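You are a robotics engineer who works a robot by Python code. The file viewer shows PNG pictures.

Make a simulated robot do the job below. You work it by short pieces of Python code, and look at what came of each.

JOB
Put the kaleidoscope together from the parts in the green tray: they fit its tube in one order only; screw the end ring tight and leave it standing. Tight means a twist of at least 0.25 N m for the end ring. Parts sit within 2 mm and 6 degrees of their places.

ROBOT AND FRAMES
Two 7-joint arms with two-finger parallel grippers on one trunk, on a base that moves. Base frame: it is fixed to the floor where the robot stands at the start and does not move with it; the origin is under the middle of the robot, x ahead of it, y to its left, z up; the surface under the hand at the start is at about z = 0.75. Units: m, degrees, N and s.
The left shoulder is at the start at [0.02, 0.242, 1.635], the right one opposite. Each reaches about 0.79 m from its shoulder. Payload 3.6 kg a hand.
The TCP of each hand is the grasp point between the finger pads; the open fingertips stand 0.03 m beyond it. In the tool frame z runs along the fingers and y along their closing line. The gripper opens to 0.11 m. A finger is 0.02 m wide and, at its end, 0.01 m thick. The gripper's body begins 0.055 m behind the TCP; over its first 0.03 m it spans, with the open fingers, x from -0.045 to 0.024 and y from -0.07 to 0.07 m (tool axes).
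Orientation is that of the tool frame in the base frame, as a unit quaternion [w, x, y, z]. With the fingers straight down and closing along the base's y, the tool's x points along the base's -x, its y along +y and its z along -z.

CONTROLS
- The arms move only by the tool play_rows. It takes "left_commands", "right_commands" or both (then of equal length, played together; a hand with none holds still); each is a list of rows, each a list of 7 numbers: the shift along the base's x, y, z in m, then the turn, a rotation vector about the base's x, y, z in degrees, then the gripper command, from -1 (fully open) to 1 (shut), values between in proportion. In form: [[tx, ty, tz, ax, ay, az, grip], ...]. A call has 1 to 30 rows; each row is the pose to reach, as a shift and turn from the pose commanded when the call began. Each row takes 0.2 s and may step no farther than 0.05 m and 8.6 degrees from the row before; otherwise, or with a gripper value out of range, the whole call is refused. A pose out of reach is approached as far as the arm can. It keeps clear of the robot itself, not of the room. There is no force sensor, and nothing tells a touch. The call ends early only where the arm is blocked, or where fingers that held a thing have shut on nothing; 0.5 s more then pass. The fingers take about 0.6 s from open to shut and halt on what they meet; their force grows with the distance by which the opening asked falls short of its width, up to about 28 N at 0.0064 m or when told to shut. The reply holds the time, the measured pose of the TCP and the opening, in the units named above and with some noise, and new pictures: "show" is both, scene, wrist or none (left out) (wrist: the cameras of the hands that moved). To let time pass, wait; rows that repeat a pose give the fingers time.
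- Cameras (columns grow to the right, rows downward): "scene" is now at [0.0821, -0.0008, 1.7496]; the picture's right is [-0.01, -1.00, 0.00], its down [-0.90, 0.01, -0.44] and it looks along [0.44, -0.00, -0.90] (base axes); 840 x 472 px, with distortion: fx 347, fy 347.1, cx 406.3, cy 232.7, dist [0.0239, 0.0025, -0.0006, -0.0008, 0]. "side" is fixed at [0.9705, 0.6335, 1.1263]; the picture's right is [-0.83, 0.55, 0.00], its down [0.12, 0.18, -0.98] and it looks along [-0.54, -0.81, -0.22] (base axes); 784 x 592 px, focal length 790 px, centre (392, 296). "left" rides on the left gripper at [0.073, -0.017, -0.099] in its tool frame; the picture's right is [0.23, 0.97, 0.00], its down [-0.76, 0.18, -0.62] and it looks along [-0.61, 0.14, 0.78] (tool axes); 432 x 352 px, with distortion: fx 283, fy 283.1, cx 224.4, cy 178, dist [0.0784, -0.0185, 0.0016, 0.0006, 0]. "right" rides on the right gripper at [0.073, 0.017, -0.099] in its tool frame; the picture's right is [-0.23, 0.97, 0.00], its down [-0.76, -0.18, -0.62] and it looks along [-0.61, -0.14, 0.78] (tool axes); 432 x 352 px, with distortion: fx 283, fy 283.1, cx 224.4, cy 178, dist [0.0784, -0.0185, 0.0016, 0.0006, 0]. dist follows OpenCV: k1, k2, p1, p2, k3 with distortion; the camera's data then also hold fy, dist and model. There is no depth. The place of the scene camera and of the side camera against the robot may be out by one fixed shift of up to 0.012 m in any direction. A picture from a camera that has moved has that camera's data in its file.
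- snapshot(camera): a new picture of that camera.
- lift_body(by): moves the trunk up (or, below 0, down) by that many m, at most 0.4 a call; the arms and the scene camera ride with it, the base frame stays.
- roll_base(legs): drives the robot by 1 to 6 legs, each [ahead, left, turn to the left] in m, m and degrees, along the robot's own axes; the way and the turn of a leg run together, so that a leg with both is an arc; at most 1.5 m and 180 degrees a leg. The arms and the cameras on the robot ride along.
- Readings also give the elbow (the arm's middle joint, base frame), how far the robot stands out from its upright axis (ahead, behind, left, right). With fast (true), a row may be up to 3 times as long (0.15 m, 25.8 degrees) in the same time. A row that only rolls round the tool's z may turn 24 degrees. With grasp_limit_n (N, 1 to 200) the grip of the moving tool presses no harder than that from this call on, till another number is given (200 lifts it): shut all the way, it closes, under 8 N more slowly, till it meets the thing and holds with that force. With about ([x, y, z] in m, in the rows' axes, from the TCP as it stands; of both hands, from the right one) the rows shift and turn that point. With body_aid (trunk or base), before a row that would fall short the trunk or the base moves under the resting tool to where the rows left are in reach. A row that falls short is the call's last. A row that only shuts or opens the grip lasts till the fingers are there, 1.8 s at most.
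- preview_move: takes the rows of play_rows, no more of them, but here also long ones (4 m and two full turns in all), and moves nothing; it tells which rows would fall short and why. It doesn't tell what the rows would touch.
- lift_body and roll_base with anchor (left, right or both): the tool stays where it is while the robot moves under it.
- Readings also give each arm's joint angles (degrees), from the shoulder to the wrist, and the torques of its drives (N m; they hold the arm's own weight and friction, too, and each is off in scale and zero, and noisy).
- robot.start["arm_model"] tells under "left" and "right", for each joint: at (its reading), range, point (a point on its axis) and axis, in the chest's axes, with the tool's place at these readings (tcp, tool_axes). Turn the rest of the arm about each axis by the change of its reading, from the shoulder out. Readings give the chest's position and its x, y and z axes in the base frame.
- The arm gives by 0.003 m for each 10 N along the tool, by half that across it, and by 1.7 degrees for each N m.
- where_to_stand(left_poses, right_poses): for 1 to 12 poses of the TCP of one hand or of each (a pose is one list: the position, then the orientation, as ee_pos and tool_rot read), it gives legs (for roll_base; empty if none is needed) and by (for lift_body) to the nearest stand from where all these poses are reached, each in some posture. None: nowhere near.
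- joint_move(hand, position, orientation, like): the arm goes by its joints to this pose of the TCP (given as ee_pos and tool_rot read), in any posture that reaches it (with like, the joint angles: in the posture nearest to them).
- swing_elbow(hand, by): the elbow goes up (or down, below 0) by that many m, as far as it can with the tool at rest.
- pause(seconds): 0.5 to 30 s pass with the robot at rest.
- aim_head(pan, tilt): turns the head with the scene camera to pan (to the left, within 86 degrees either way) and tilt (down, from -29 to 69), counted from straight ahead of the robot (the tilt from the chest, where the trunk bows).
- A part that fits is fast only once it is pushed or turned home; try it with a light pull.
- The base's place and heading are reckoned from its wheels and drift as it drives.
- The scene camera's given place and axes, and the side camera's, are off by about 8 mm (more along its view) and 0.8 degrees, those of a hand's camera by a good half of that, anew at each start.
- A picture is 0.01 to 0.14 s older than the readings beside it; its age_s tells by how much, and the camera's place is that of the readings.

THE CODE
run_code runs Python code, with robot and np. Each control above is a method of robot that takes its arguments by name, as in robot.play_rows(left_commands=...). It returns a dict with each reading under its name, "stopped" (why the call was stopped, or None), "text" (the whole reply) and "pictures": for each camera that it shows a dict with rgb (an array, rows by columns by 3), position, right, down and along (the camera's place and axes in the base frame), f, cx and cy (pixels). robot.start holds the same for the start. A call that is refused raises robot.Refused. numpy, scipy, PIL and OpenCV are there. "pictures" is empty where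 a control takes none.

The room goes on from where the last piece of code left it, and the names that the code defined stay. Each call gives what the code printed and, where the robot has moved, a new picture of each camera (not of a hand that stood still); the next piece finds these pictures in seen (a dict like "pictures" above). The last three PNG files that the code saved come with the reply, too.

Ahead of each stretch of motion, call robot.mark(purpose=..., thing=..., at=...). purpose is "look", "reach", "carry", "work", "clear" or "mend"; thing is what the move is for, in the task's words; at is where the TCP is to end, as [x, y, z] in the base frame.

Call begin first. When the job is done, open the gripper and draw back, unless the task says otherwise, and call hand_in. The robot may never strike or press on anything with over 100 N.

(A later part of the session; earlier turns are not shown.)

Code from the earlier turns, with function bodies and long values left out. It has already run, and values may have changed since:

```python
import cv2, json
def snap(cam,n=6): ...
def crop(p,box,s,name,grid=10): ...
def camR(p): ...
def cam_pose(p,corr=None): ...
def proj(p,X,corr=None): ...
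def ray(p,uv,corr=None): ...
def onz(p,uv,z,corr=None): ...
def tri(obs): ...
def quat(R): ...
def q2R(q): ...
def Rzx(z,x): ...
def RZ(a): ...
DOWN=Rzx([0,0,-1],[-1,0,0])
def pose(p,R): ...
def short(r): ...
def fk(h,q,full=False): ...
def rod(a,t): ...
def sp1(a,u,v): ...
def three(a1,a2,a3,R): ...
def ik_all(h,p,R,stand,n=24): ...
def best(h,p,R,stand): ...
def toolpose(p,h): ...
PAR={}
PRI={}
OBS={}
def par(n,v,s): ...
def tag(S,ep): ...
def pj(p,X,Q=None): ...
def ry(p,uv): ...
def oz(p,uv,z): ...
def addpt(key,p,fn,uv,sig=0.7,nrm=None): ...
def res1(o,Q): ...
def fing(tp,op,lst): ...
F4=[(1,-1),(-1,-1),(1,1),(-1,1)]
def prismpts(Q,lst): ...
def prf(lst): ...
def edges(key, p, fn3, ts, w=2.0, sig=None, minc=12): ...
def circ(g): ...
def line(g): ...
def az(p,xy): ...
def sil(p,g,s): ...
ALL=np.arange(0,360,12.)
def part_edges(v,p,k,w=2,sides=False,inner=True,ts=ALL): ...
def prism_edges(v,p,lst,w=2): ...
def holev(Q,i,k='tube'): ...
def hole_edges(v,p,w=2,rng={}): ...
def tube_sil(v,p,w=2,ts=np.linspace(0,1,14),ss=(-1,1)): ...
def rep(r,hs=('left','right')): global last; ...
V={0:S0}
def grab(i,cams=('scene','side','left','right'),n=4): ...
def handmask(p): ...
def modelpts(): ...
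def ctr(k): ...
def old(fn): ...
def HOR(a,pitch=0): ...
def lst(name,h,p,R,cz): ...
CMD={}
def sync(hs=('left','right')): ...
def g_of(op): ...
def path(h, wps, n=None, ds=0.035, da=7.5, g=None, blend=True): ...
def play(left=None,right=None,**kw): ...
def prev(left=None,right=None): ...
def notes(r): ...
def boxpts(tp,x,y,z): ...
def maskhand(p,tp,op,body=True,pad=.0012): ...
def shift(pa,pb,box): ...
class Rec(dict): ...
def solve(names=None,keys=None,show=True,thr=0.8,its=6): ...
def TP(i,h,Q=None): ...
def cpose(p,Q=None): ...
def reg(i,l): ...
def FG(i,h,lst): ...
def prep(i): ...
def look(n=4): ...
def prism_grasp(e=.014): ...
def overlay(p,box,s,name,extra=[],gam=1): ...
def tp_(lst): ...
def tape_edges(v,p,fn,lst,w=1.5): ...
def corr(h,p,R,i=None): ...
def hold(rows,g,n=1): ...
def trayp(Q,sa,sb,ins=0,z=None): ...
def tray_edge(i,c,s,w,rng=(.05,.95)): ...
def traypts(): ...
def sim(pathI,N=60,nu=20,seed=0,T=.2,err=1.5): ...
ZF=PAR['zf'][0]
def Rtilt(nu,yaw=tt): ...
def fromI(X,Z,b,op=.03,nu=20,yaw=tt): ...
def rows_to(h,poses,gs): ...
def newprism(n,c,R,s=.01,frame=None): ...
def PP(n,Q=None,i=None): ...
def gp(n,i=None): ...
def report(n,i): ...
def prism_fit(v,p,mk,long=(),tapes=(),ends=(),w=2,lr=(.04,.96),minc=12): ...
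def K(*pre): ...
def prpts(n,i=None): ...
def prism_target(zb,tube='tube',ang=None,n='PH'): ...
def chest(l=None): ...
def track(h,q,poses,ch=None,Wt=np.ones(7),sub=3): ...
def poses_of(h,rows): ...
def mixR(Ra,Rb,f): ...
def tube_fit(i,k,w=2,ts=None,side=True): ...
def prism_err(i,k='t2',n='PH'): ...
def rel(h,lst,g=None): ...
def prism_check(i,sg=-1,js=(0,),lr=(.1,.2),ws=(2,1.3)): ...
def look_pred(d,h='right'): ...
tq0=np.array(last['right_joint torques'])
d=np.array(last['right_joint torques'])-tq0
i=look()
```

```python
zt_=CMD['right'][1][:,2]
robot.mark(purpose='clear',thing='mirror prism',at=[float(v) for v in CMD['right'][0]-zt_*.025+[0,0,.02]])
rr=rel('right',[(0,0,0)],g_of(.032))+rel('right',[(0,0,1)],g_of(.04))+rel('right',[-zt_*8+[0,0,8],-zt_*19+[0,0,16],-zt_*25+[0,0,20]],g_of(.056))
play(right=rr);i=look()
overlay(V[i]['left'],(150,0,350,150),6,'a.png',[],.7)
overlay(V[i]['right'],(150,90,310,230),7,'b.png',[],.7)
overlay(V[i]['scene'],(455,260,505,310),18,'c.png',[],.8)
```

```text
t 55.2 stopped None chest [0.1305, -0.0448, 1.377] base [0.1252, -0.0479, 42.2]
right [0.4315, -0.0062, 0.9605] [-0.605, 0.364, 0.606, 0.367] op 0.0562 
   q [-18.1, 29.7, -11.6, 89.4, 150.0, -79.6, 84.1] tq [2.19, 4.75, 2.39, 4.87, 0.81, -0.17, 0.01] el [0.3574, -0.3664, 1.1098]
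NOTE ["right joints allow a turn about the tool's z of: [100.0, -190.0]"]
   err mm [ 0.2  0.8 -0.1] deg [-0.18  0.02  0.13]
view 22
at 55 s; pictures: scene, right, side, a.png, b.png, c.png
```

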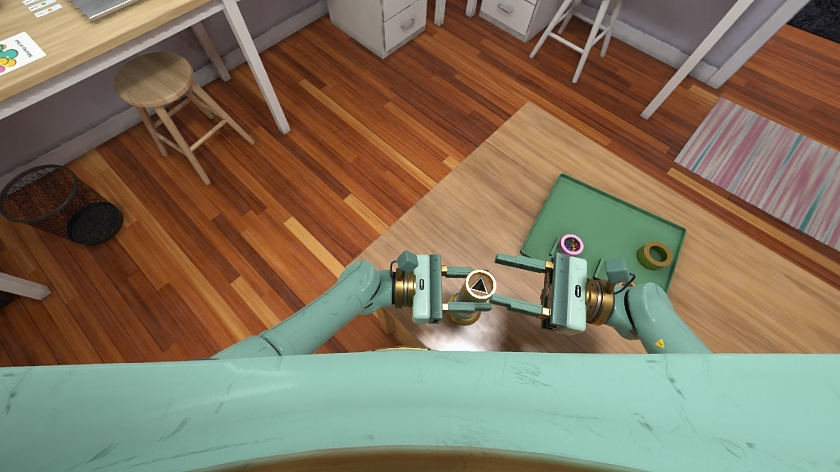

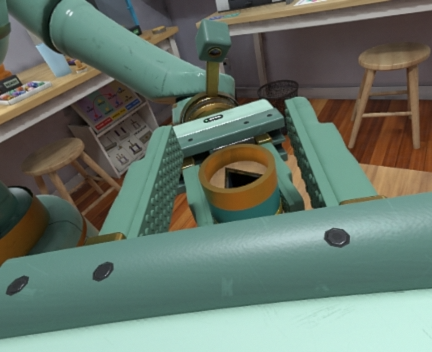

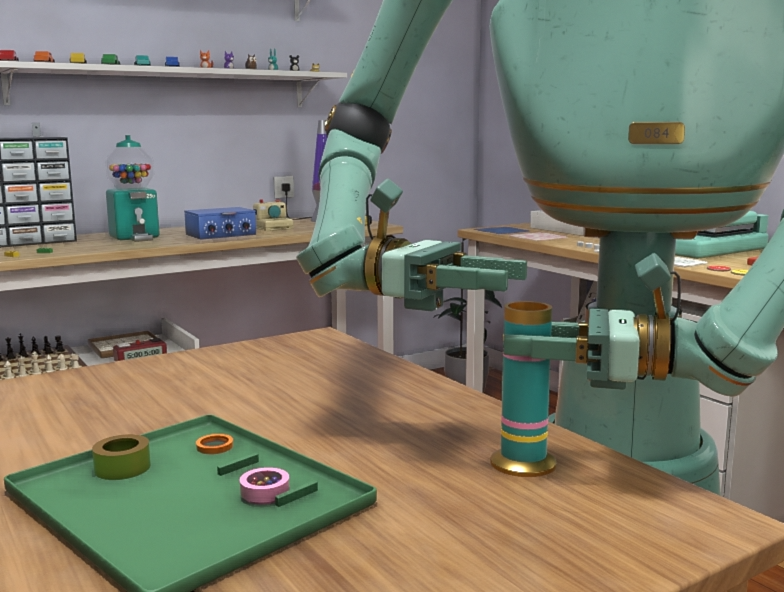

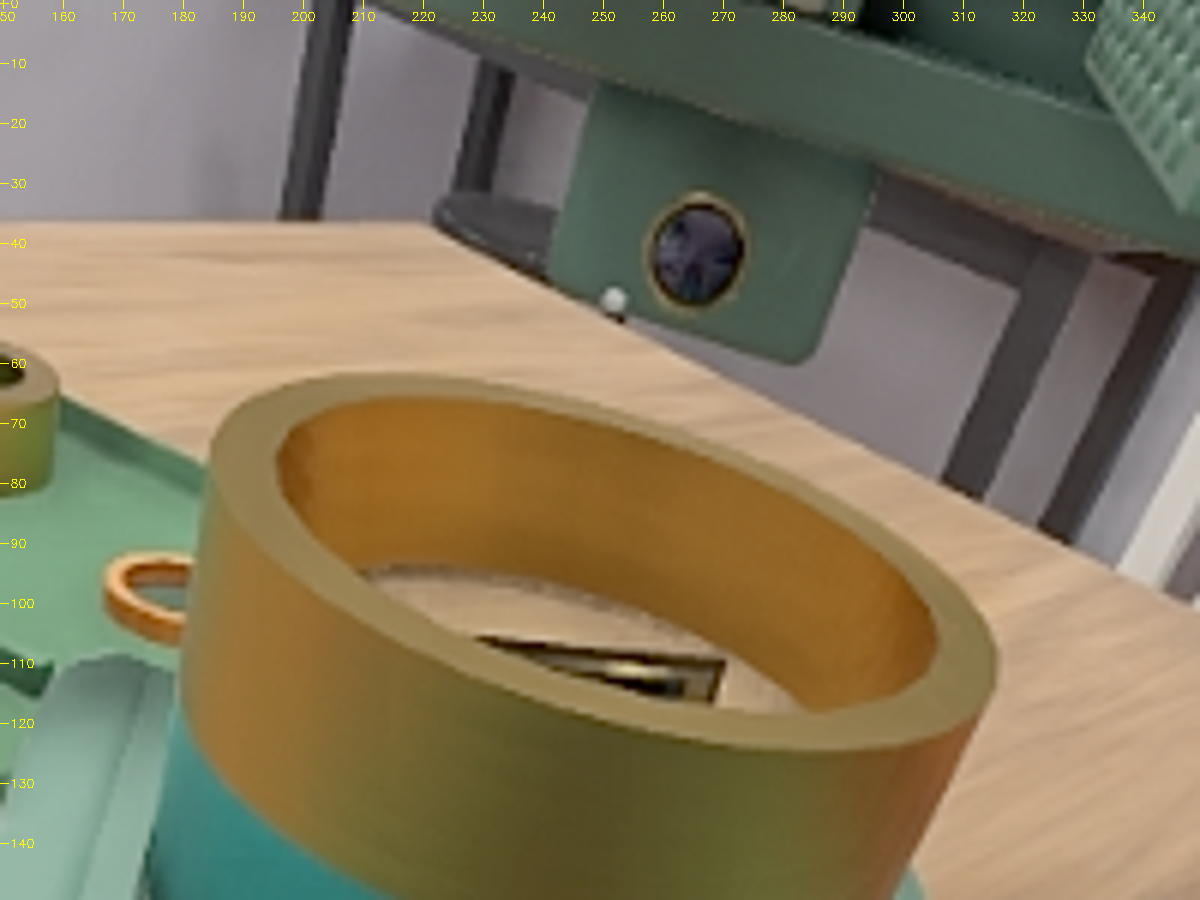

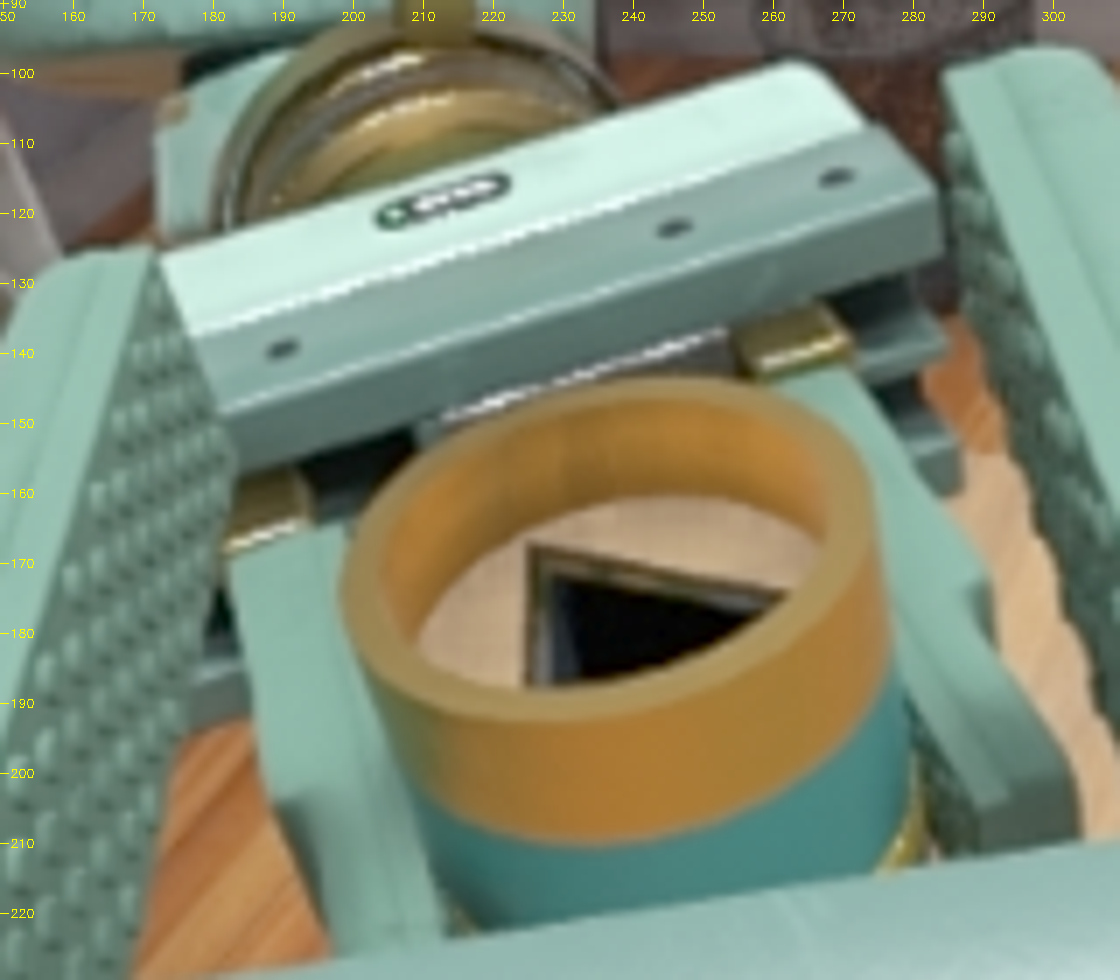

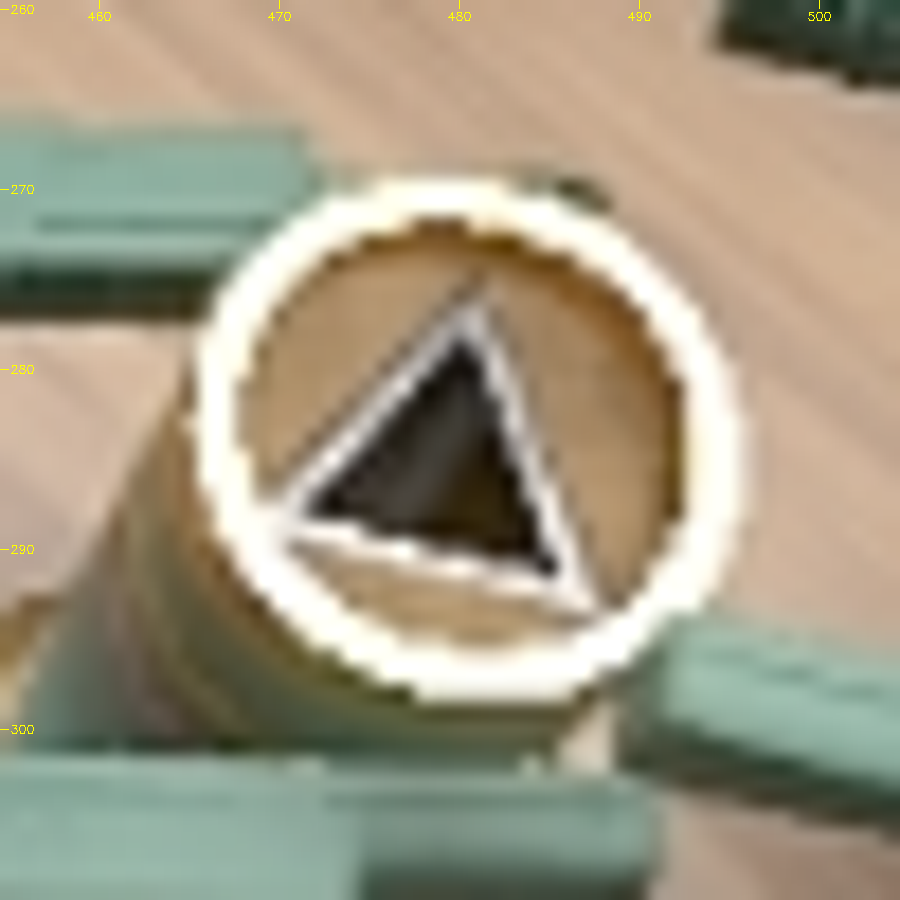

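```python
for w in (2.5,1.3):
    tube_fit(22,'t2',w);part_edges('22right',V[22]['right'],'t2',w);part_edges('22scene',V[22]['scene'],'t2',1.0)
    solve(['t2','s_22_left','s_22_right','s_22_scene','s_18_left'],K('22','18left'),show=['t2','s_22_right'] if w<2 else False)
po=np.r_[PAR['orange'][:2],ZF+.033];Ro=RZ(40)@DOWN;RTOP=RZ(130)@DOWN
c0,R0=CMD['right']
rr=path('right',[(c0+[.07,-.06,-.005],mixR(R0,Ro,.27)),(po+[0,0,.045],Ro),(po+[0,0,.014],Ro)],g=g_of(.054),da=8)
print(len(rr));prev(right=rr)
o=track('right',last['right_joint angles'],poses_of('right',rr))
for q,E in o[::3]+o[-1:]: print(q.round(0),E)
ptop=np.r_[PAR['t2'][:2],.97]
back=[(po+[0,0,.05],Ro),(np.array([.6,-.14,.93]),mixR(Ro,RTOP,.3)),(np.array([.5,-.05,.985]),mixR(Ro,RTOP,.7)),(ptop+[0,0,.01],RTOP),(ptop,RTOP)]
for q,E in track('right',o[-1][0],back,sub=10): print(q.round(0),E)
lst('top','right',ptop,RTOP,1.377)
prev(right=rr+rows_to('right',back,0.))
```

```text
t2 [0.4081 0.0288 0.928  0.0246 0.0207] +- [0.1 0.1 0.1 0.1 0.1]
s_22_right [-0.0005 -0.0003 -0.0003 -0.001  -0.0005  0.0004] +- [0.3 0.3 0.3 1.9 1.9 2. ]
{}
18
every row is in reach
[-17.  32. -12.  89. 150. -82.  84.] [ 0.3717 -0.3672  1.1129]
[ -9.  42. -13.  86. 146. -93.  82.] [ 0.4312 -0.3737  1.1394]
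[  -2.   46.  -15.   81.  136. -102.   75.] [ 0.4657 -0.3652  1.1547]
[   2.   47.  -16.   79.  120. -104.   63.] [ 0.4789 -0.3569  1.1589]
[  1.  47. -14.  78.  98. -99.  47.] [ 0.4768 -0.3567  1.1571]
[ -2.  46. -14.  78.  75. -83.  29.] [ 0.4659 -0.363   1.1533]
[  1.  42. -15.  69.  67. -74.  20.] [ 0.4615 -0.3458  1.1396]
[ -3.  47. -14.  78.  70. -80.  26.] [ 0.4642 -0.3679  1.1556]
[ -6.  55. -18. 109.  77. -96.  31.] [ 0.4774 -0.3934  1.1872]
[   9.   48.  -36.  127.   83. -121.   31.] [ 0.4914 -0.3388  1.1577]
[  18.   30.  -53.  124.   83. -136.   27.] [ 0.4697 -0.2478  1.1111]
[  17.   30.  -53.  123.   80. -133.   24.] [ 0.4646 -0.2504  1.1085]
top 1.377
    [  92.   19. -142.  123.   73.  -56.   43.] [ 0.59 -0.07  1.36]
    [  79.   30. -125.  123.   77.  -74.   37.] [ 0.6  -0.13  1.3 ]
    [  60.   38. -104.  123.   79.  -93.   32.] [ 0.59 -0.18  1.24]
    [  39.   38.  -80.  123.   80. -111.   29.] [ 0.55 -0.23  1.17]
    [  19.   32.  -58.  123.   80. -129.   25.] [ 0.48 -0.25  1.12]
    [   5.   21.  -41.  123.   78. -144.   19.] [ 0.41 -0.25  1.08]
    [  -5.    7.  -28.  123.   69. -154.    7.] [ 0.32 -0.23  1.06]
every row is in reach
at 55 s; pictures: scene, side
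```

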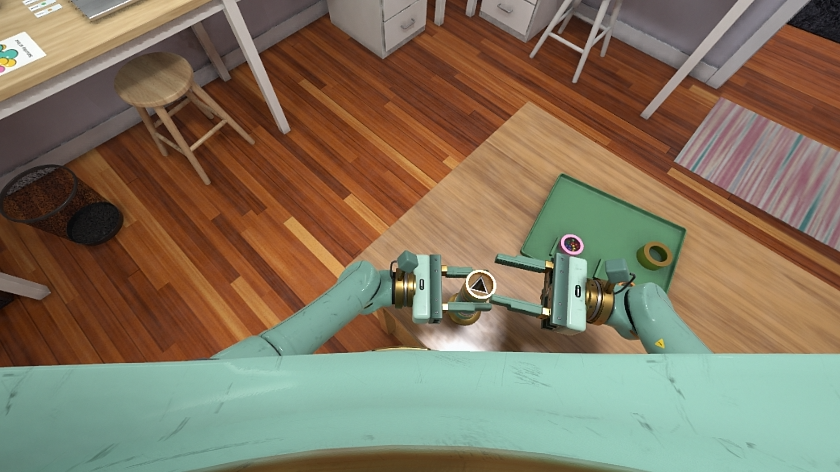

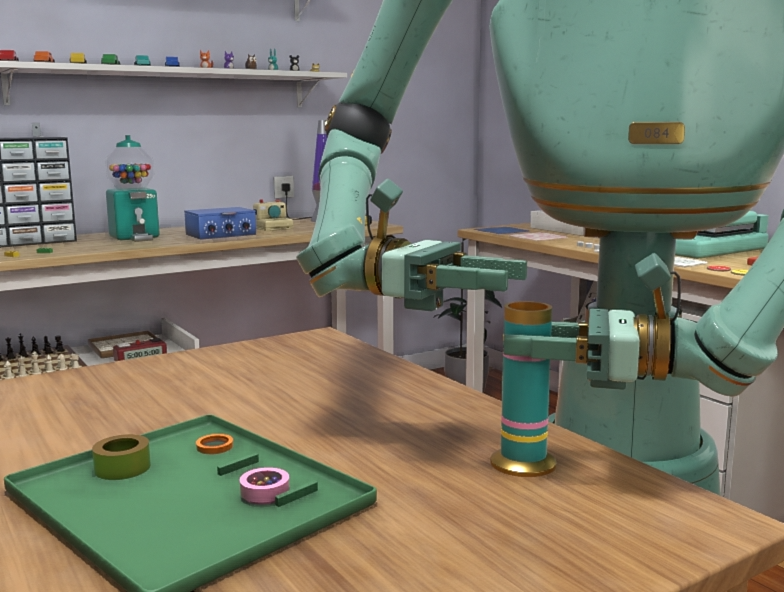

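```python
robot.mark(purpose='reach',thing='orange disc',at=[float(v) for v in po])
play(right=rr);i=look()
def part_fit(i,k,ws=(4,2,1.2)):
    PRI['s_%d_right'%i][1][:3]=.001
    for w in ws:
        part_edges('%dright'%i,V[i]['right'],k,w,sides=w<2)
        solve(['s_%d_right'%i],K('%dright'%i),show=False)
    solve(show=[k,'zf','step','s_%d_right'%i],its=2)
part_fit(i,'orange')
overlay(V[i]['right'],(160,70,300,180),9,'a.png',[FG(i,'right',F4)(PAR)],.7)
overlay(V[i]['side'],(170,400,260,470),12,'b.png',[FG(i,'right',F4)(PAR)],.8)
T=TP(i,'right');print((PAR['orange'][:3]-T[0])@T[1])
```

```text
t 59.3 stopped None chest [0.1307, -0.0444, 1.3774] base [0.1252, -0.0479, 42.2]
right [0.6694, -0.2058, 0.8017] [-0.002, -0.342, 0.94, -0.001] op 0.0531 
   q [0.6, 42.4, -15.7, 69.4, 67.1, -74.9, 19.9] tq [6.45, 9.69, 3.67, 3.17, -0.1, 0.08, 0.02] el [0.463, -0.3459, 1.1405]
NOTE ["right joints allow a turn about the tool's z of: [250.0, -190.0]"]
   err mm [1.3 1.3 0. ] deg [-0.19  0.18 -0.01]
view 23
zf [0.7542] +- [0.3]
orange [ 0.6681 -0.207   0.7615  0.0206  0.0161] +- [0.3 0.3 0.3 0.1 0.1]
step [0.0037] +- [0.2]
s_23_right [-0.0001 -0.0006 -0.     -0.0001  0.0001  0.    ] +- [0.4 0.4 0.6 2.  2.  2. ]
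{'10righttrayfar': 1.07}
[0.0011 0.0003 0.0402]
at 59 s; pictures: scene, right, left, side, a.png, b.png
```

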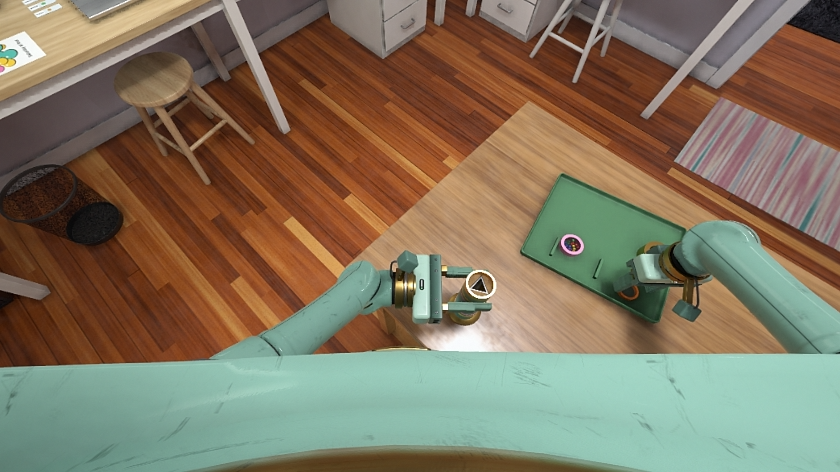

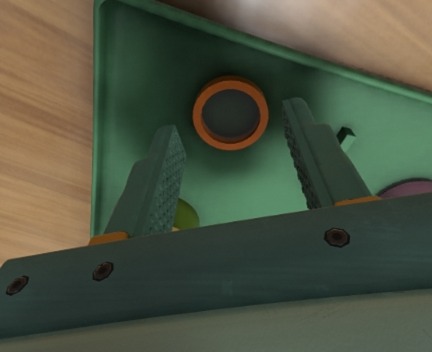

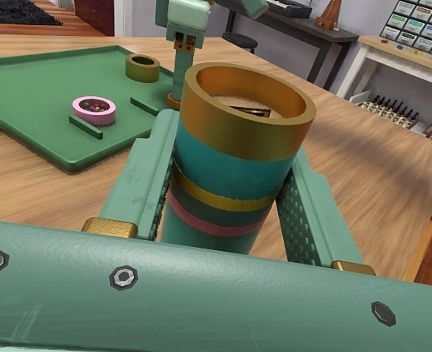

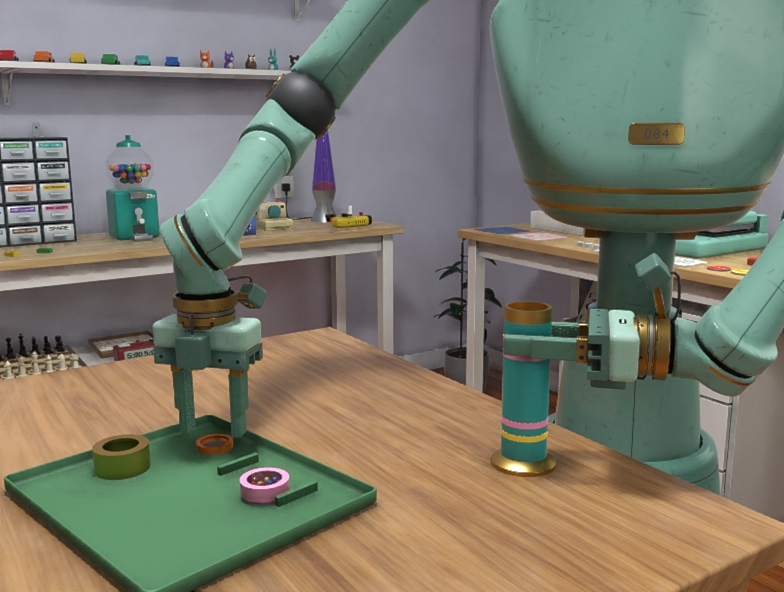

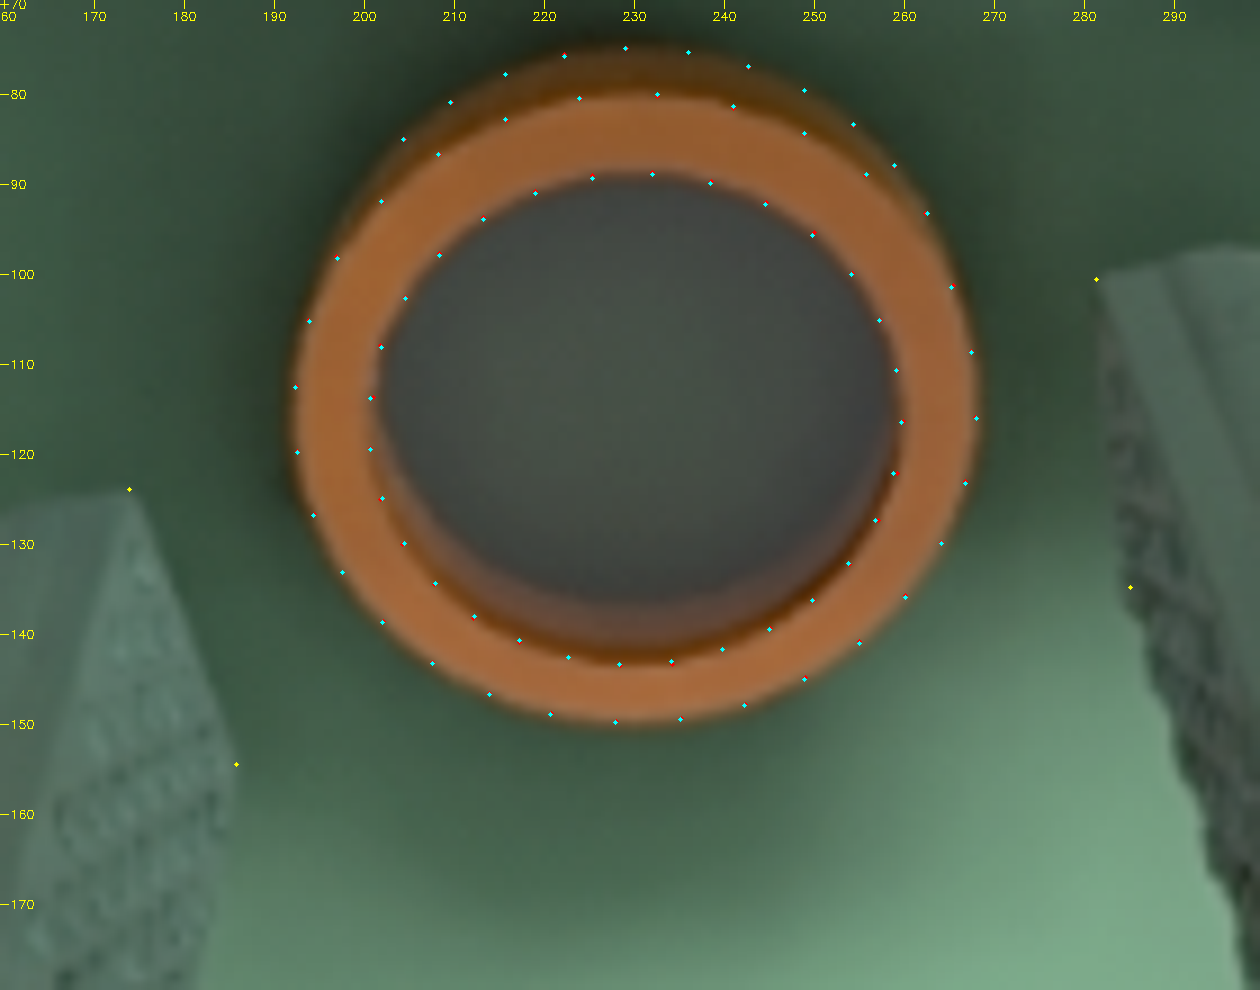

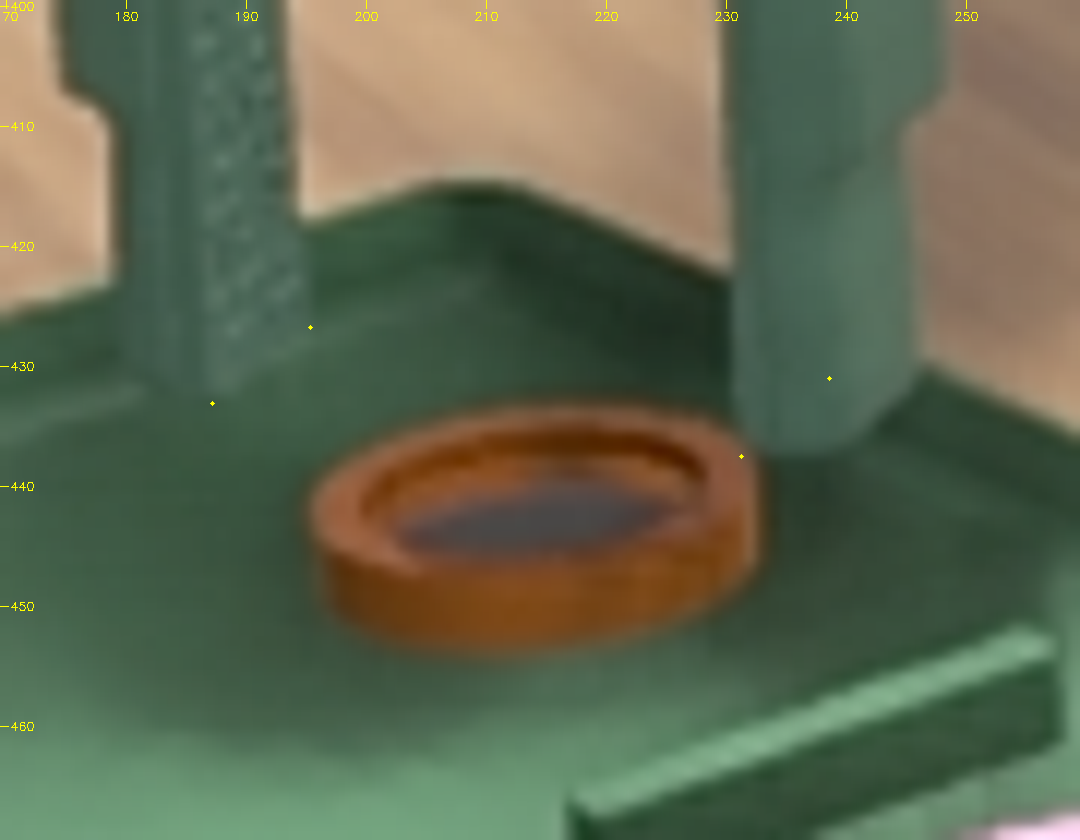

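```python
p_,_=corr('right',PAR['orange'][:3]+[0,0,.0261],None)
rr=hold(hold(path('right',[(p_,None)],n=3,g=g_of(.049)),g_of(.044)),g_of(.031),3)
play(right=rr)
robot.mark(purpose='carry',thing='orange disc',at=[float(v) for v in np.r_[PAR['t2'][:2],.959]])
play(right=rel('right',[(0,0,3),(0,0,10),(0,0,18)]));i=look()
HB={}
def newheld(n,k,i,j=None):
    T=TP(i,'right');par(n,[0,0,.026,0,0],np.array([.002,.0004,.002,.01,.02]));par('d_'+n,[PAR[k][3],PAR[k][4],PAR[k][2]-ZF],np.array([.0005,.0005,.0005]))
def hframe(Q,n,i):
    t,T=TP(i,'right',Q);k=Q[n];return t+T@k[:3],T@cv2.Rodrigues(np.array([k[3],k[4],0]))[0]
def hcirc(n,i,g):
    # circle on the held part; g(Q)->(radius, depth below its top); ts are base azimuths
    def f(Q,ts):
        c,R=hframe(Q,n,i);r,d=g(Q);z=R[:,2];e1=np.array([1,0,0])-z*z[0];e1/=np.linalg.norm(e1);e2=np.cross(e1,z);a=np.radians(ts)
        return c+z*d+r*(np.outer(np.cos(a),e1)+np.outer(np.sin(a),e2))
    return f
def hsil(p,n,i,g,s):
    cam=cpose(p)[1]
    def h(Q):
        c,R=hframe(Q,n,i);r,d0,d1=g(Q);a=np.degrees(np.arctan2(cam[1]-c[1],cam[0]-c[0])+s*np.arccos(r/np.hypot(*(cam-c)[:2])))
        return hcirc(n,i,lambda Q:(r,d0))(Q,[a])[0],hcirc(n,i,lambda Q:(r,d1))(Q,[a])[0]
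    return line(h)
def held_edges(i,c,n,w,top=ALL,inner=ALL,bot=None):
    p=V[i][c];d='d_'+n;v='%d%s%s'%(i,c,n)
    if top is not None: edges(v+'o',p,hcirc(n,i,lambda Q:(Q[d][0],0)),top,w)
    if inner is not None: edges(v+'i',p,hcirc(n,i,lambda Q:(Q[d][1],0)),inner,w)
    if bot is not None: edges(v+'b',p,hcirc(n,i,lambda Q:(Q[d][0],Q[d][2])),az(p,hframe(PAR,n,i)[0])+bot,w)
newheld('HO','orange',i)
for w in (4,2,1.2):
    held_edges(i,'right','HO',w,bot=np.arange(-40,41,8) if w<3 else None);solve(['HO','d_HO'],K('%dright'%i),show=['HO','d_HO'] if w<2 else False)
overlay(V[i]['right'],(160,70,300,180),9,'a.png',[FG(i,'right',F4)(PAR)],.7)
overlay(V[i]['side'],(170,390,260,460),12,'b.png',[FG(i,'right',F4)(PAR),hcirc('HO',i,lambda Q:(Q['d_HO'][0],0))(PAR,ALL)],.8)
```

```text
t 61.6 stopped None chest [0.1307, -0.0444, 1.3774] base [0.1252, -0.0479, 42.2]
right [0.6668, -0.2074, 0.787] [-0.002, -0.342, 0.94, 0.0] op 0.0393 
   q [2.0, 40.7, -16.4, 65.3, 65.7, -72.4, 17.2] tq [5.7, 9.46, 3.53, 3.47, 0.02, 0.01, 0.03] el [0.4618, -0.3358, 1.1334]
NOTE ["right joints allow a turn about the tool's z of: [250.0, -190.0]"]
   err mm [-0.1  0.3 -0.6] deg [-0.08  0.22 -0.01]
t 62.6 stopped None chest [0.1307, -0.0444, 1.3774] base [0.1252, -0.0479, 42.2]
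right [0.6664, -0.2068, 0.8052] [-0.002, -0.342, 0.94, 0.0] op 0.0393 
   q [-0.1, 42.9, -15.5, 70.6, 67.4, -75.2, 20.6] tq [6.31, 10.38, 4.14, 3.18, 0.06, -0.09, -0.01] el [0.4641, -0.3476, 1.1388]
NOTE ["right joints allow a turn about the tool's z of: [260.0, -200.0]"]
   err mm [-0.5  0.9 -0.4] deg [-0.08  0.22 -0.01]
view 24
HO [0.0004 0.0001 0.0255 0.0002 0.0055] +- [ 0.7  0.2  1.3  8.3 12.4]
d_HO [0.0206 0.0162 0.0073] +- [0.2 0.2 0.3]
{}
at 63 s; pictures: scene, right, left, side, a.png, b.png
```

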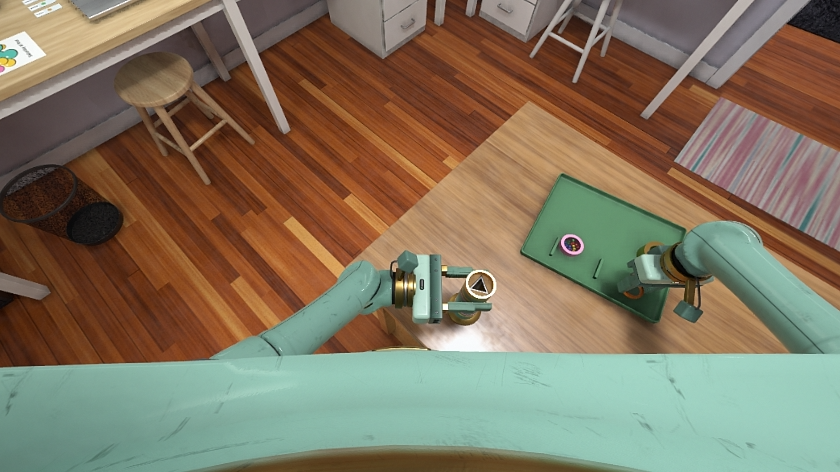

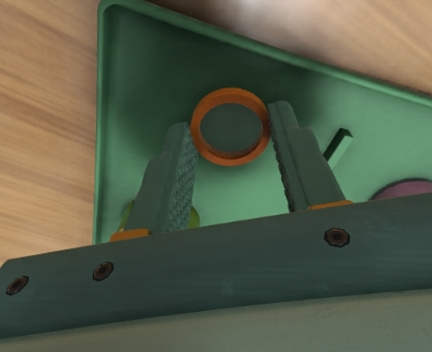

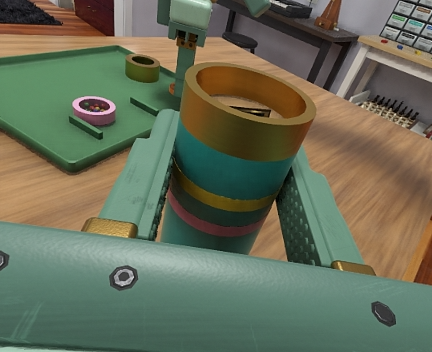

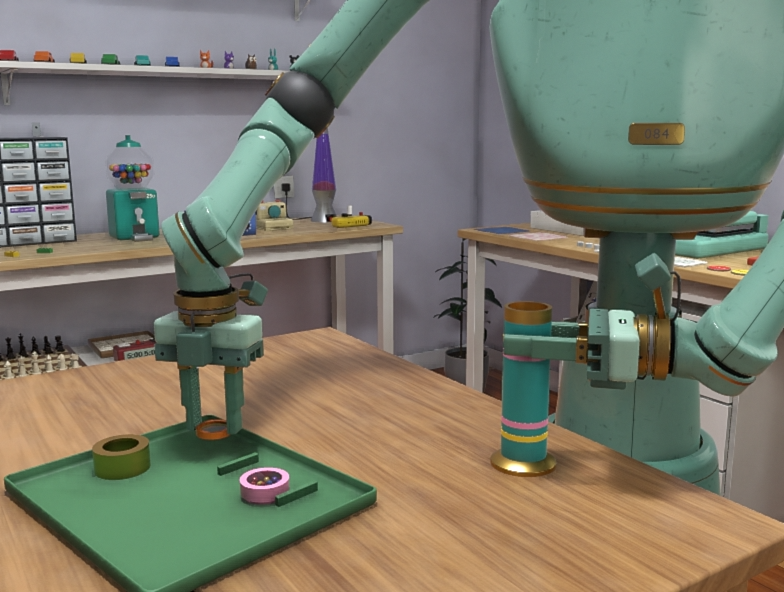

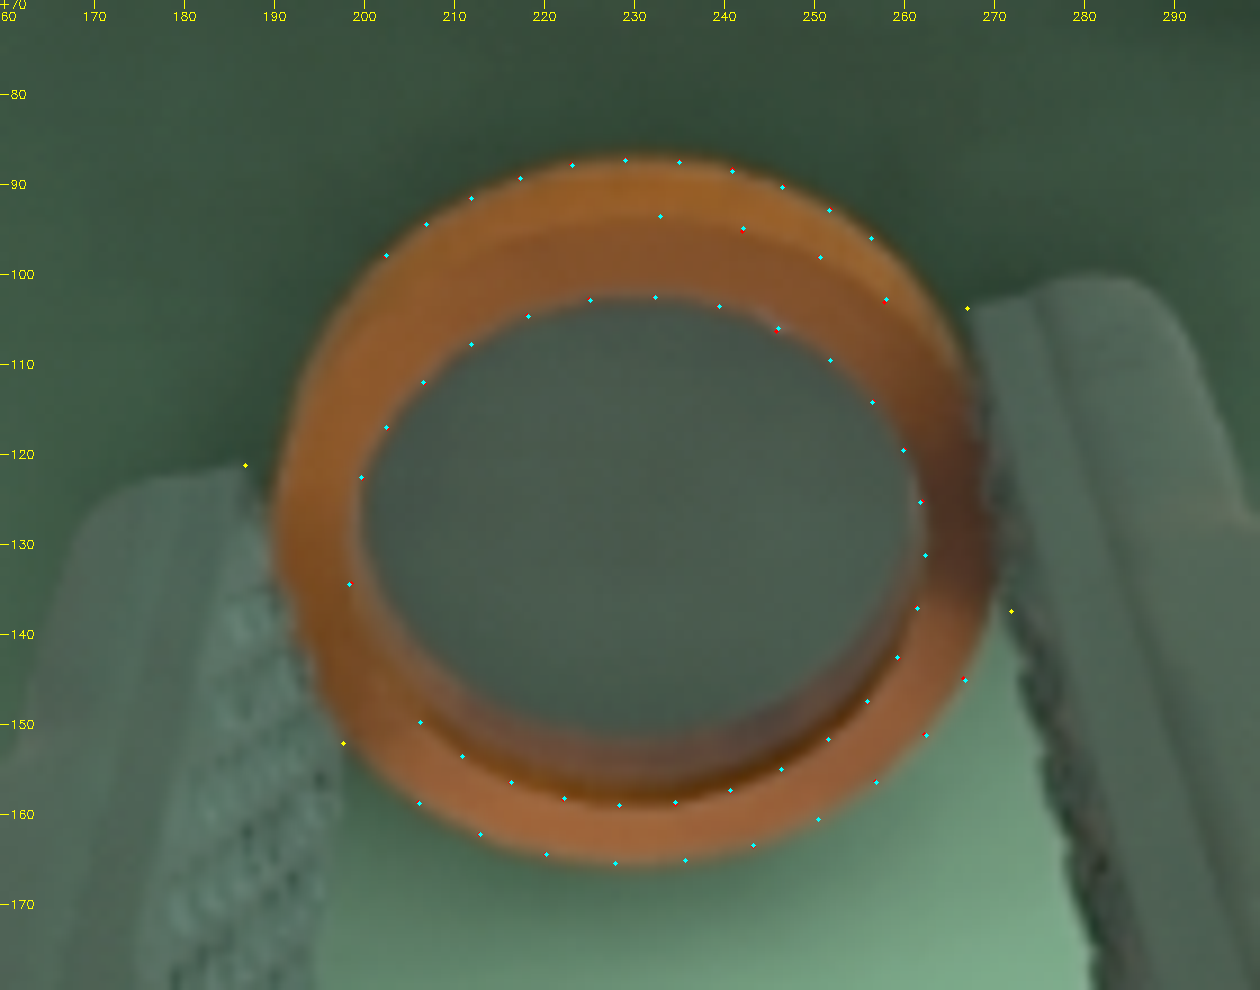

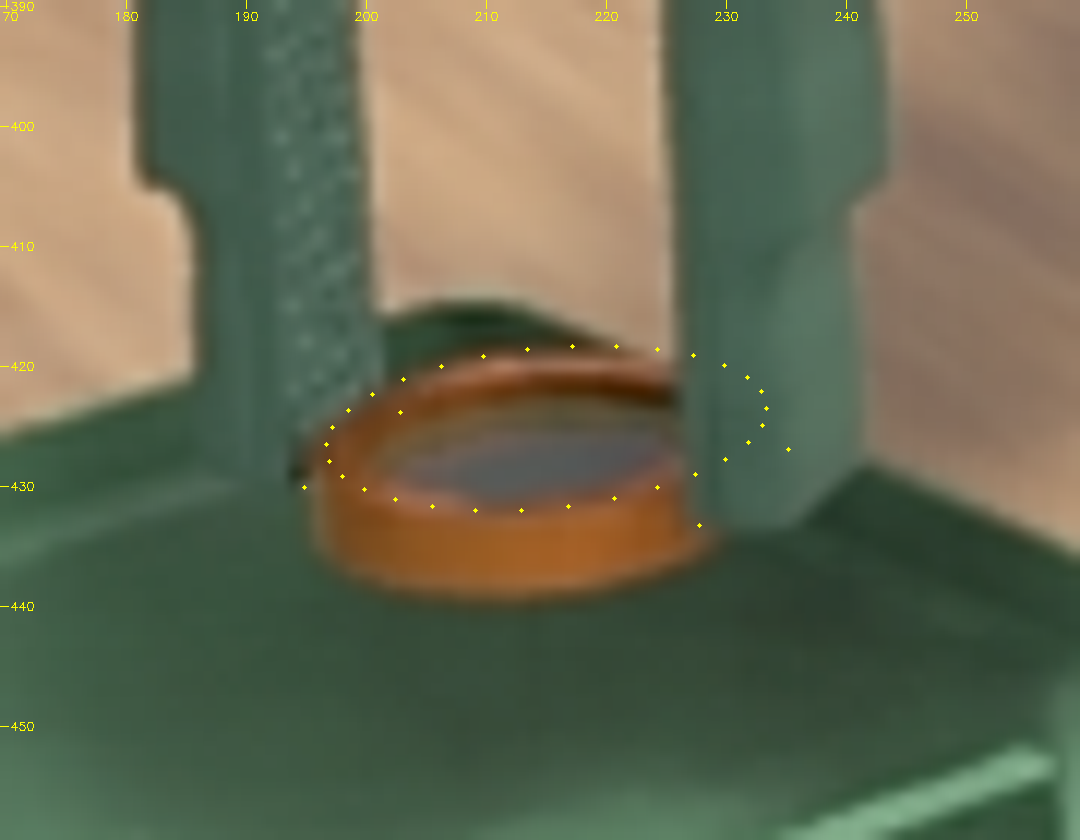

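```python
def carry(ptop,R1=None,hi=.028):
    R1=RTOP if R1 is None else R1
    c0,R0=CMD['right'];d=ptop-c0;d[2]=0;u=d/np.linalg.norm(d)
    return path('right',[(c0+u*.01+[0,0,.03],mixR(R0,R1,.05)),(ptop-u*.10+[0,0,hi*.6],mixR(R0,R1,.7)),(ptop-u*.01+[0,0,hi*.7],R1),(ptop,R1)],ds=.03)
ptop=np.r_[PAR['t2'][:2],.965]-RTOP@[PAR['HO'][0],PAR['HO'][1],0]
rr=carry(ptop);t=robot.preview_move(right_commands=rr)['text'];print(len(rr),t)
if 'every row' in t:
    play(right=rr);i=look()
    def heldpts(n,i): return [hcirc(n,i,lambda Q:(Q['d_'+n][0],d))(PAR,ALL) for d in (0,PAR['d_'+n][2])]+[circ(lambda Q:Q['t2'][:4])(PAR,ALL)]
    overlay(V[i]['left'],(150,0,350,150),6,'a.png',heldpts('HO',i),.7)
    overlay(V[i]['right'],(160,60,300,180),9,'b.png',heldpts('HO',i),.7)
    overlay(V[i]['side'],(490,270,570,335),14,'c.png',heldpts('HO',i),.8)
```

```text
16 every row is in reach
t 66.2 stopped None chest [0.132, -0.0456, 1.3775] base [0.1252, -0.0479, 42.2]
right [0.4082, 0.0296, 0.9654] [-0.001, 0.906, -0.423, 0.001] op 0.0393 
   q [15.8, 29.0, -52.9, 122.3, 78.5, -133.0, 22.8] tq [6.37, 0.98, 3.21, 4.91, -0.1, 0.0, 0.01] el [0.46, -0.2519, 1.1063]
NOTE ["right joints allow a turn about the tool's z of: [180.0, -200.0]"]
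   err mm [0.3 0.4 0.4] deg [ 0.06 -0.15 -0.05]
view 25
at 66 s; pictures: scene, right, left, side, a.png, b.png, c.png
```

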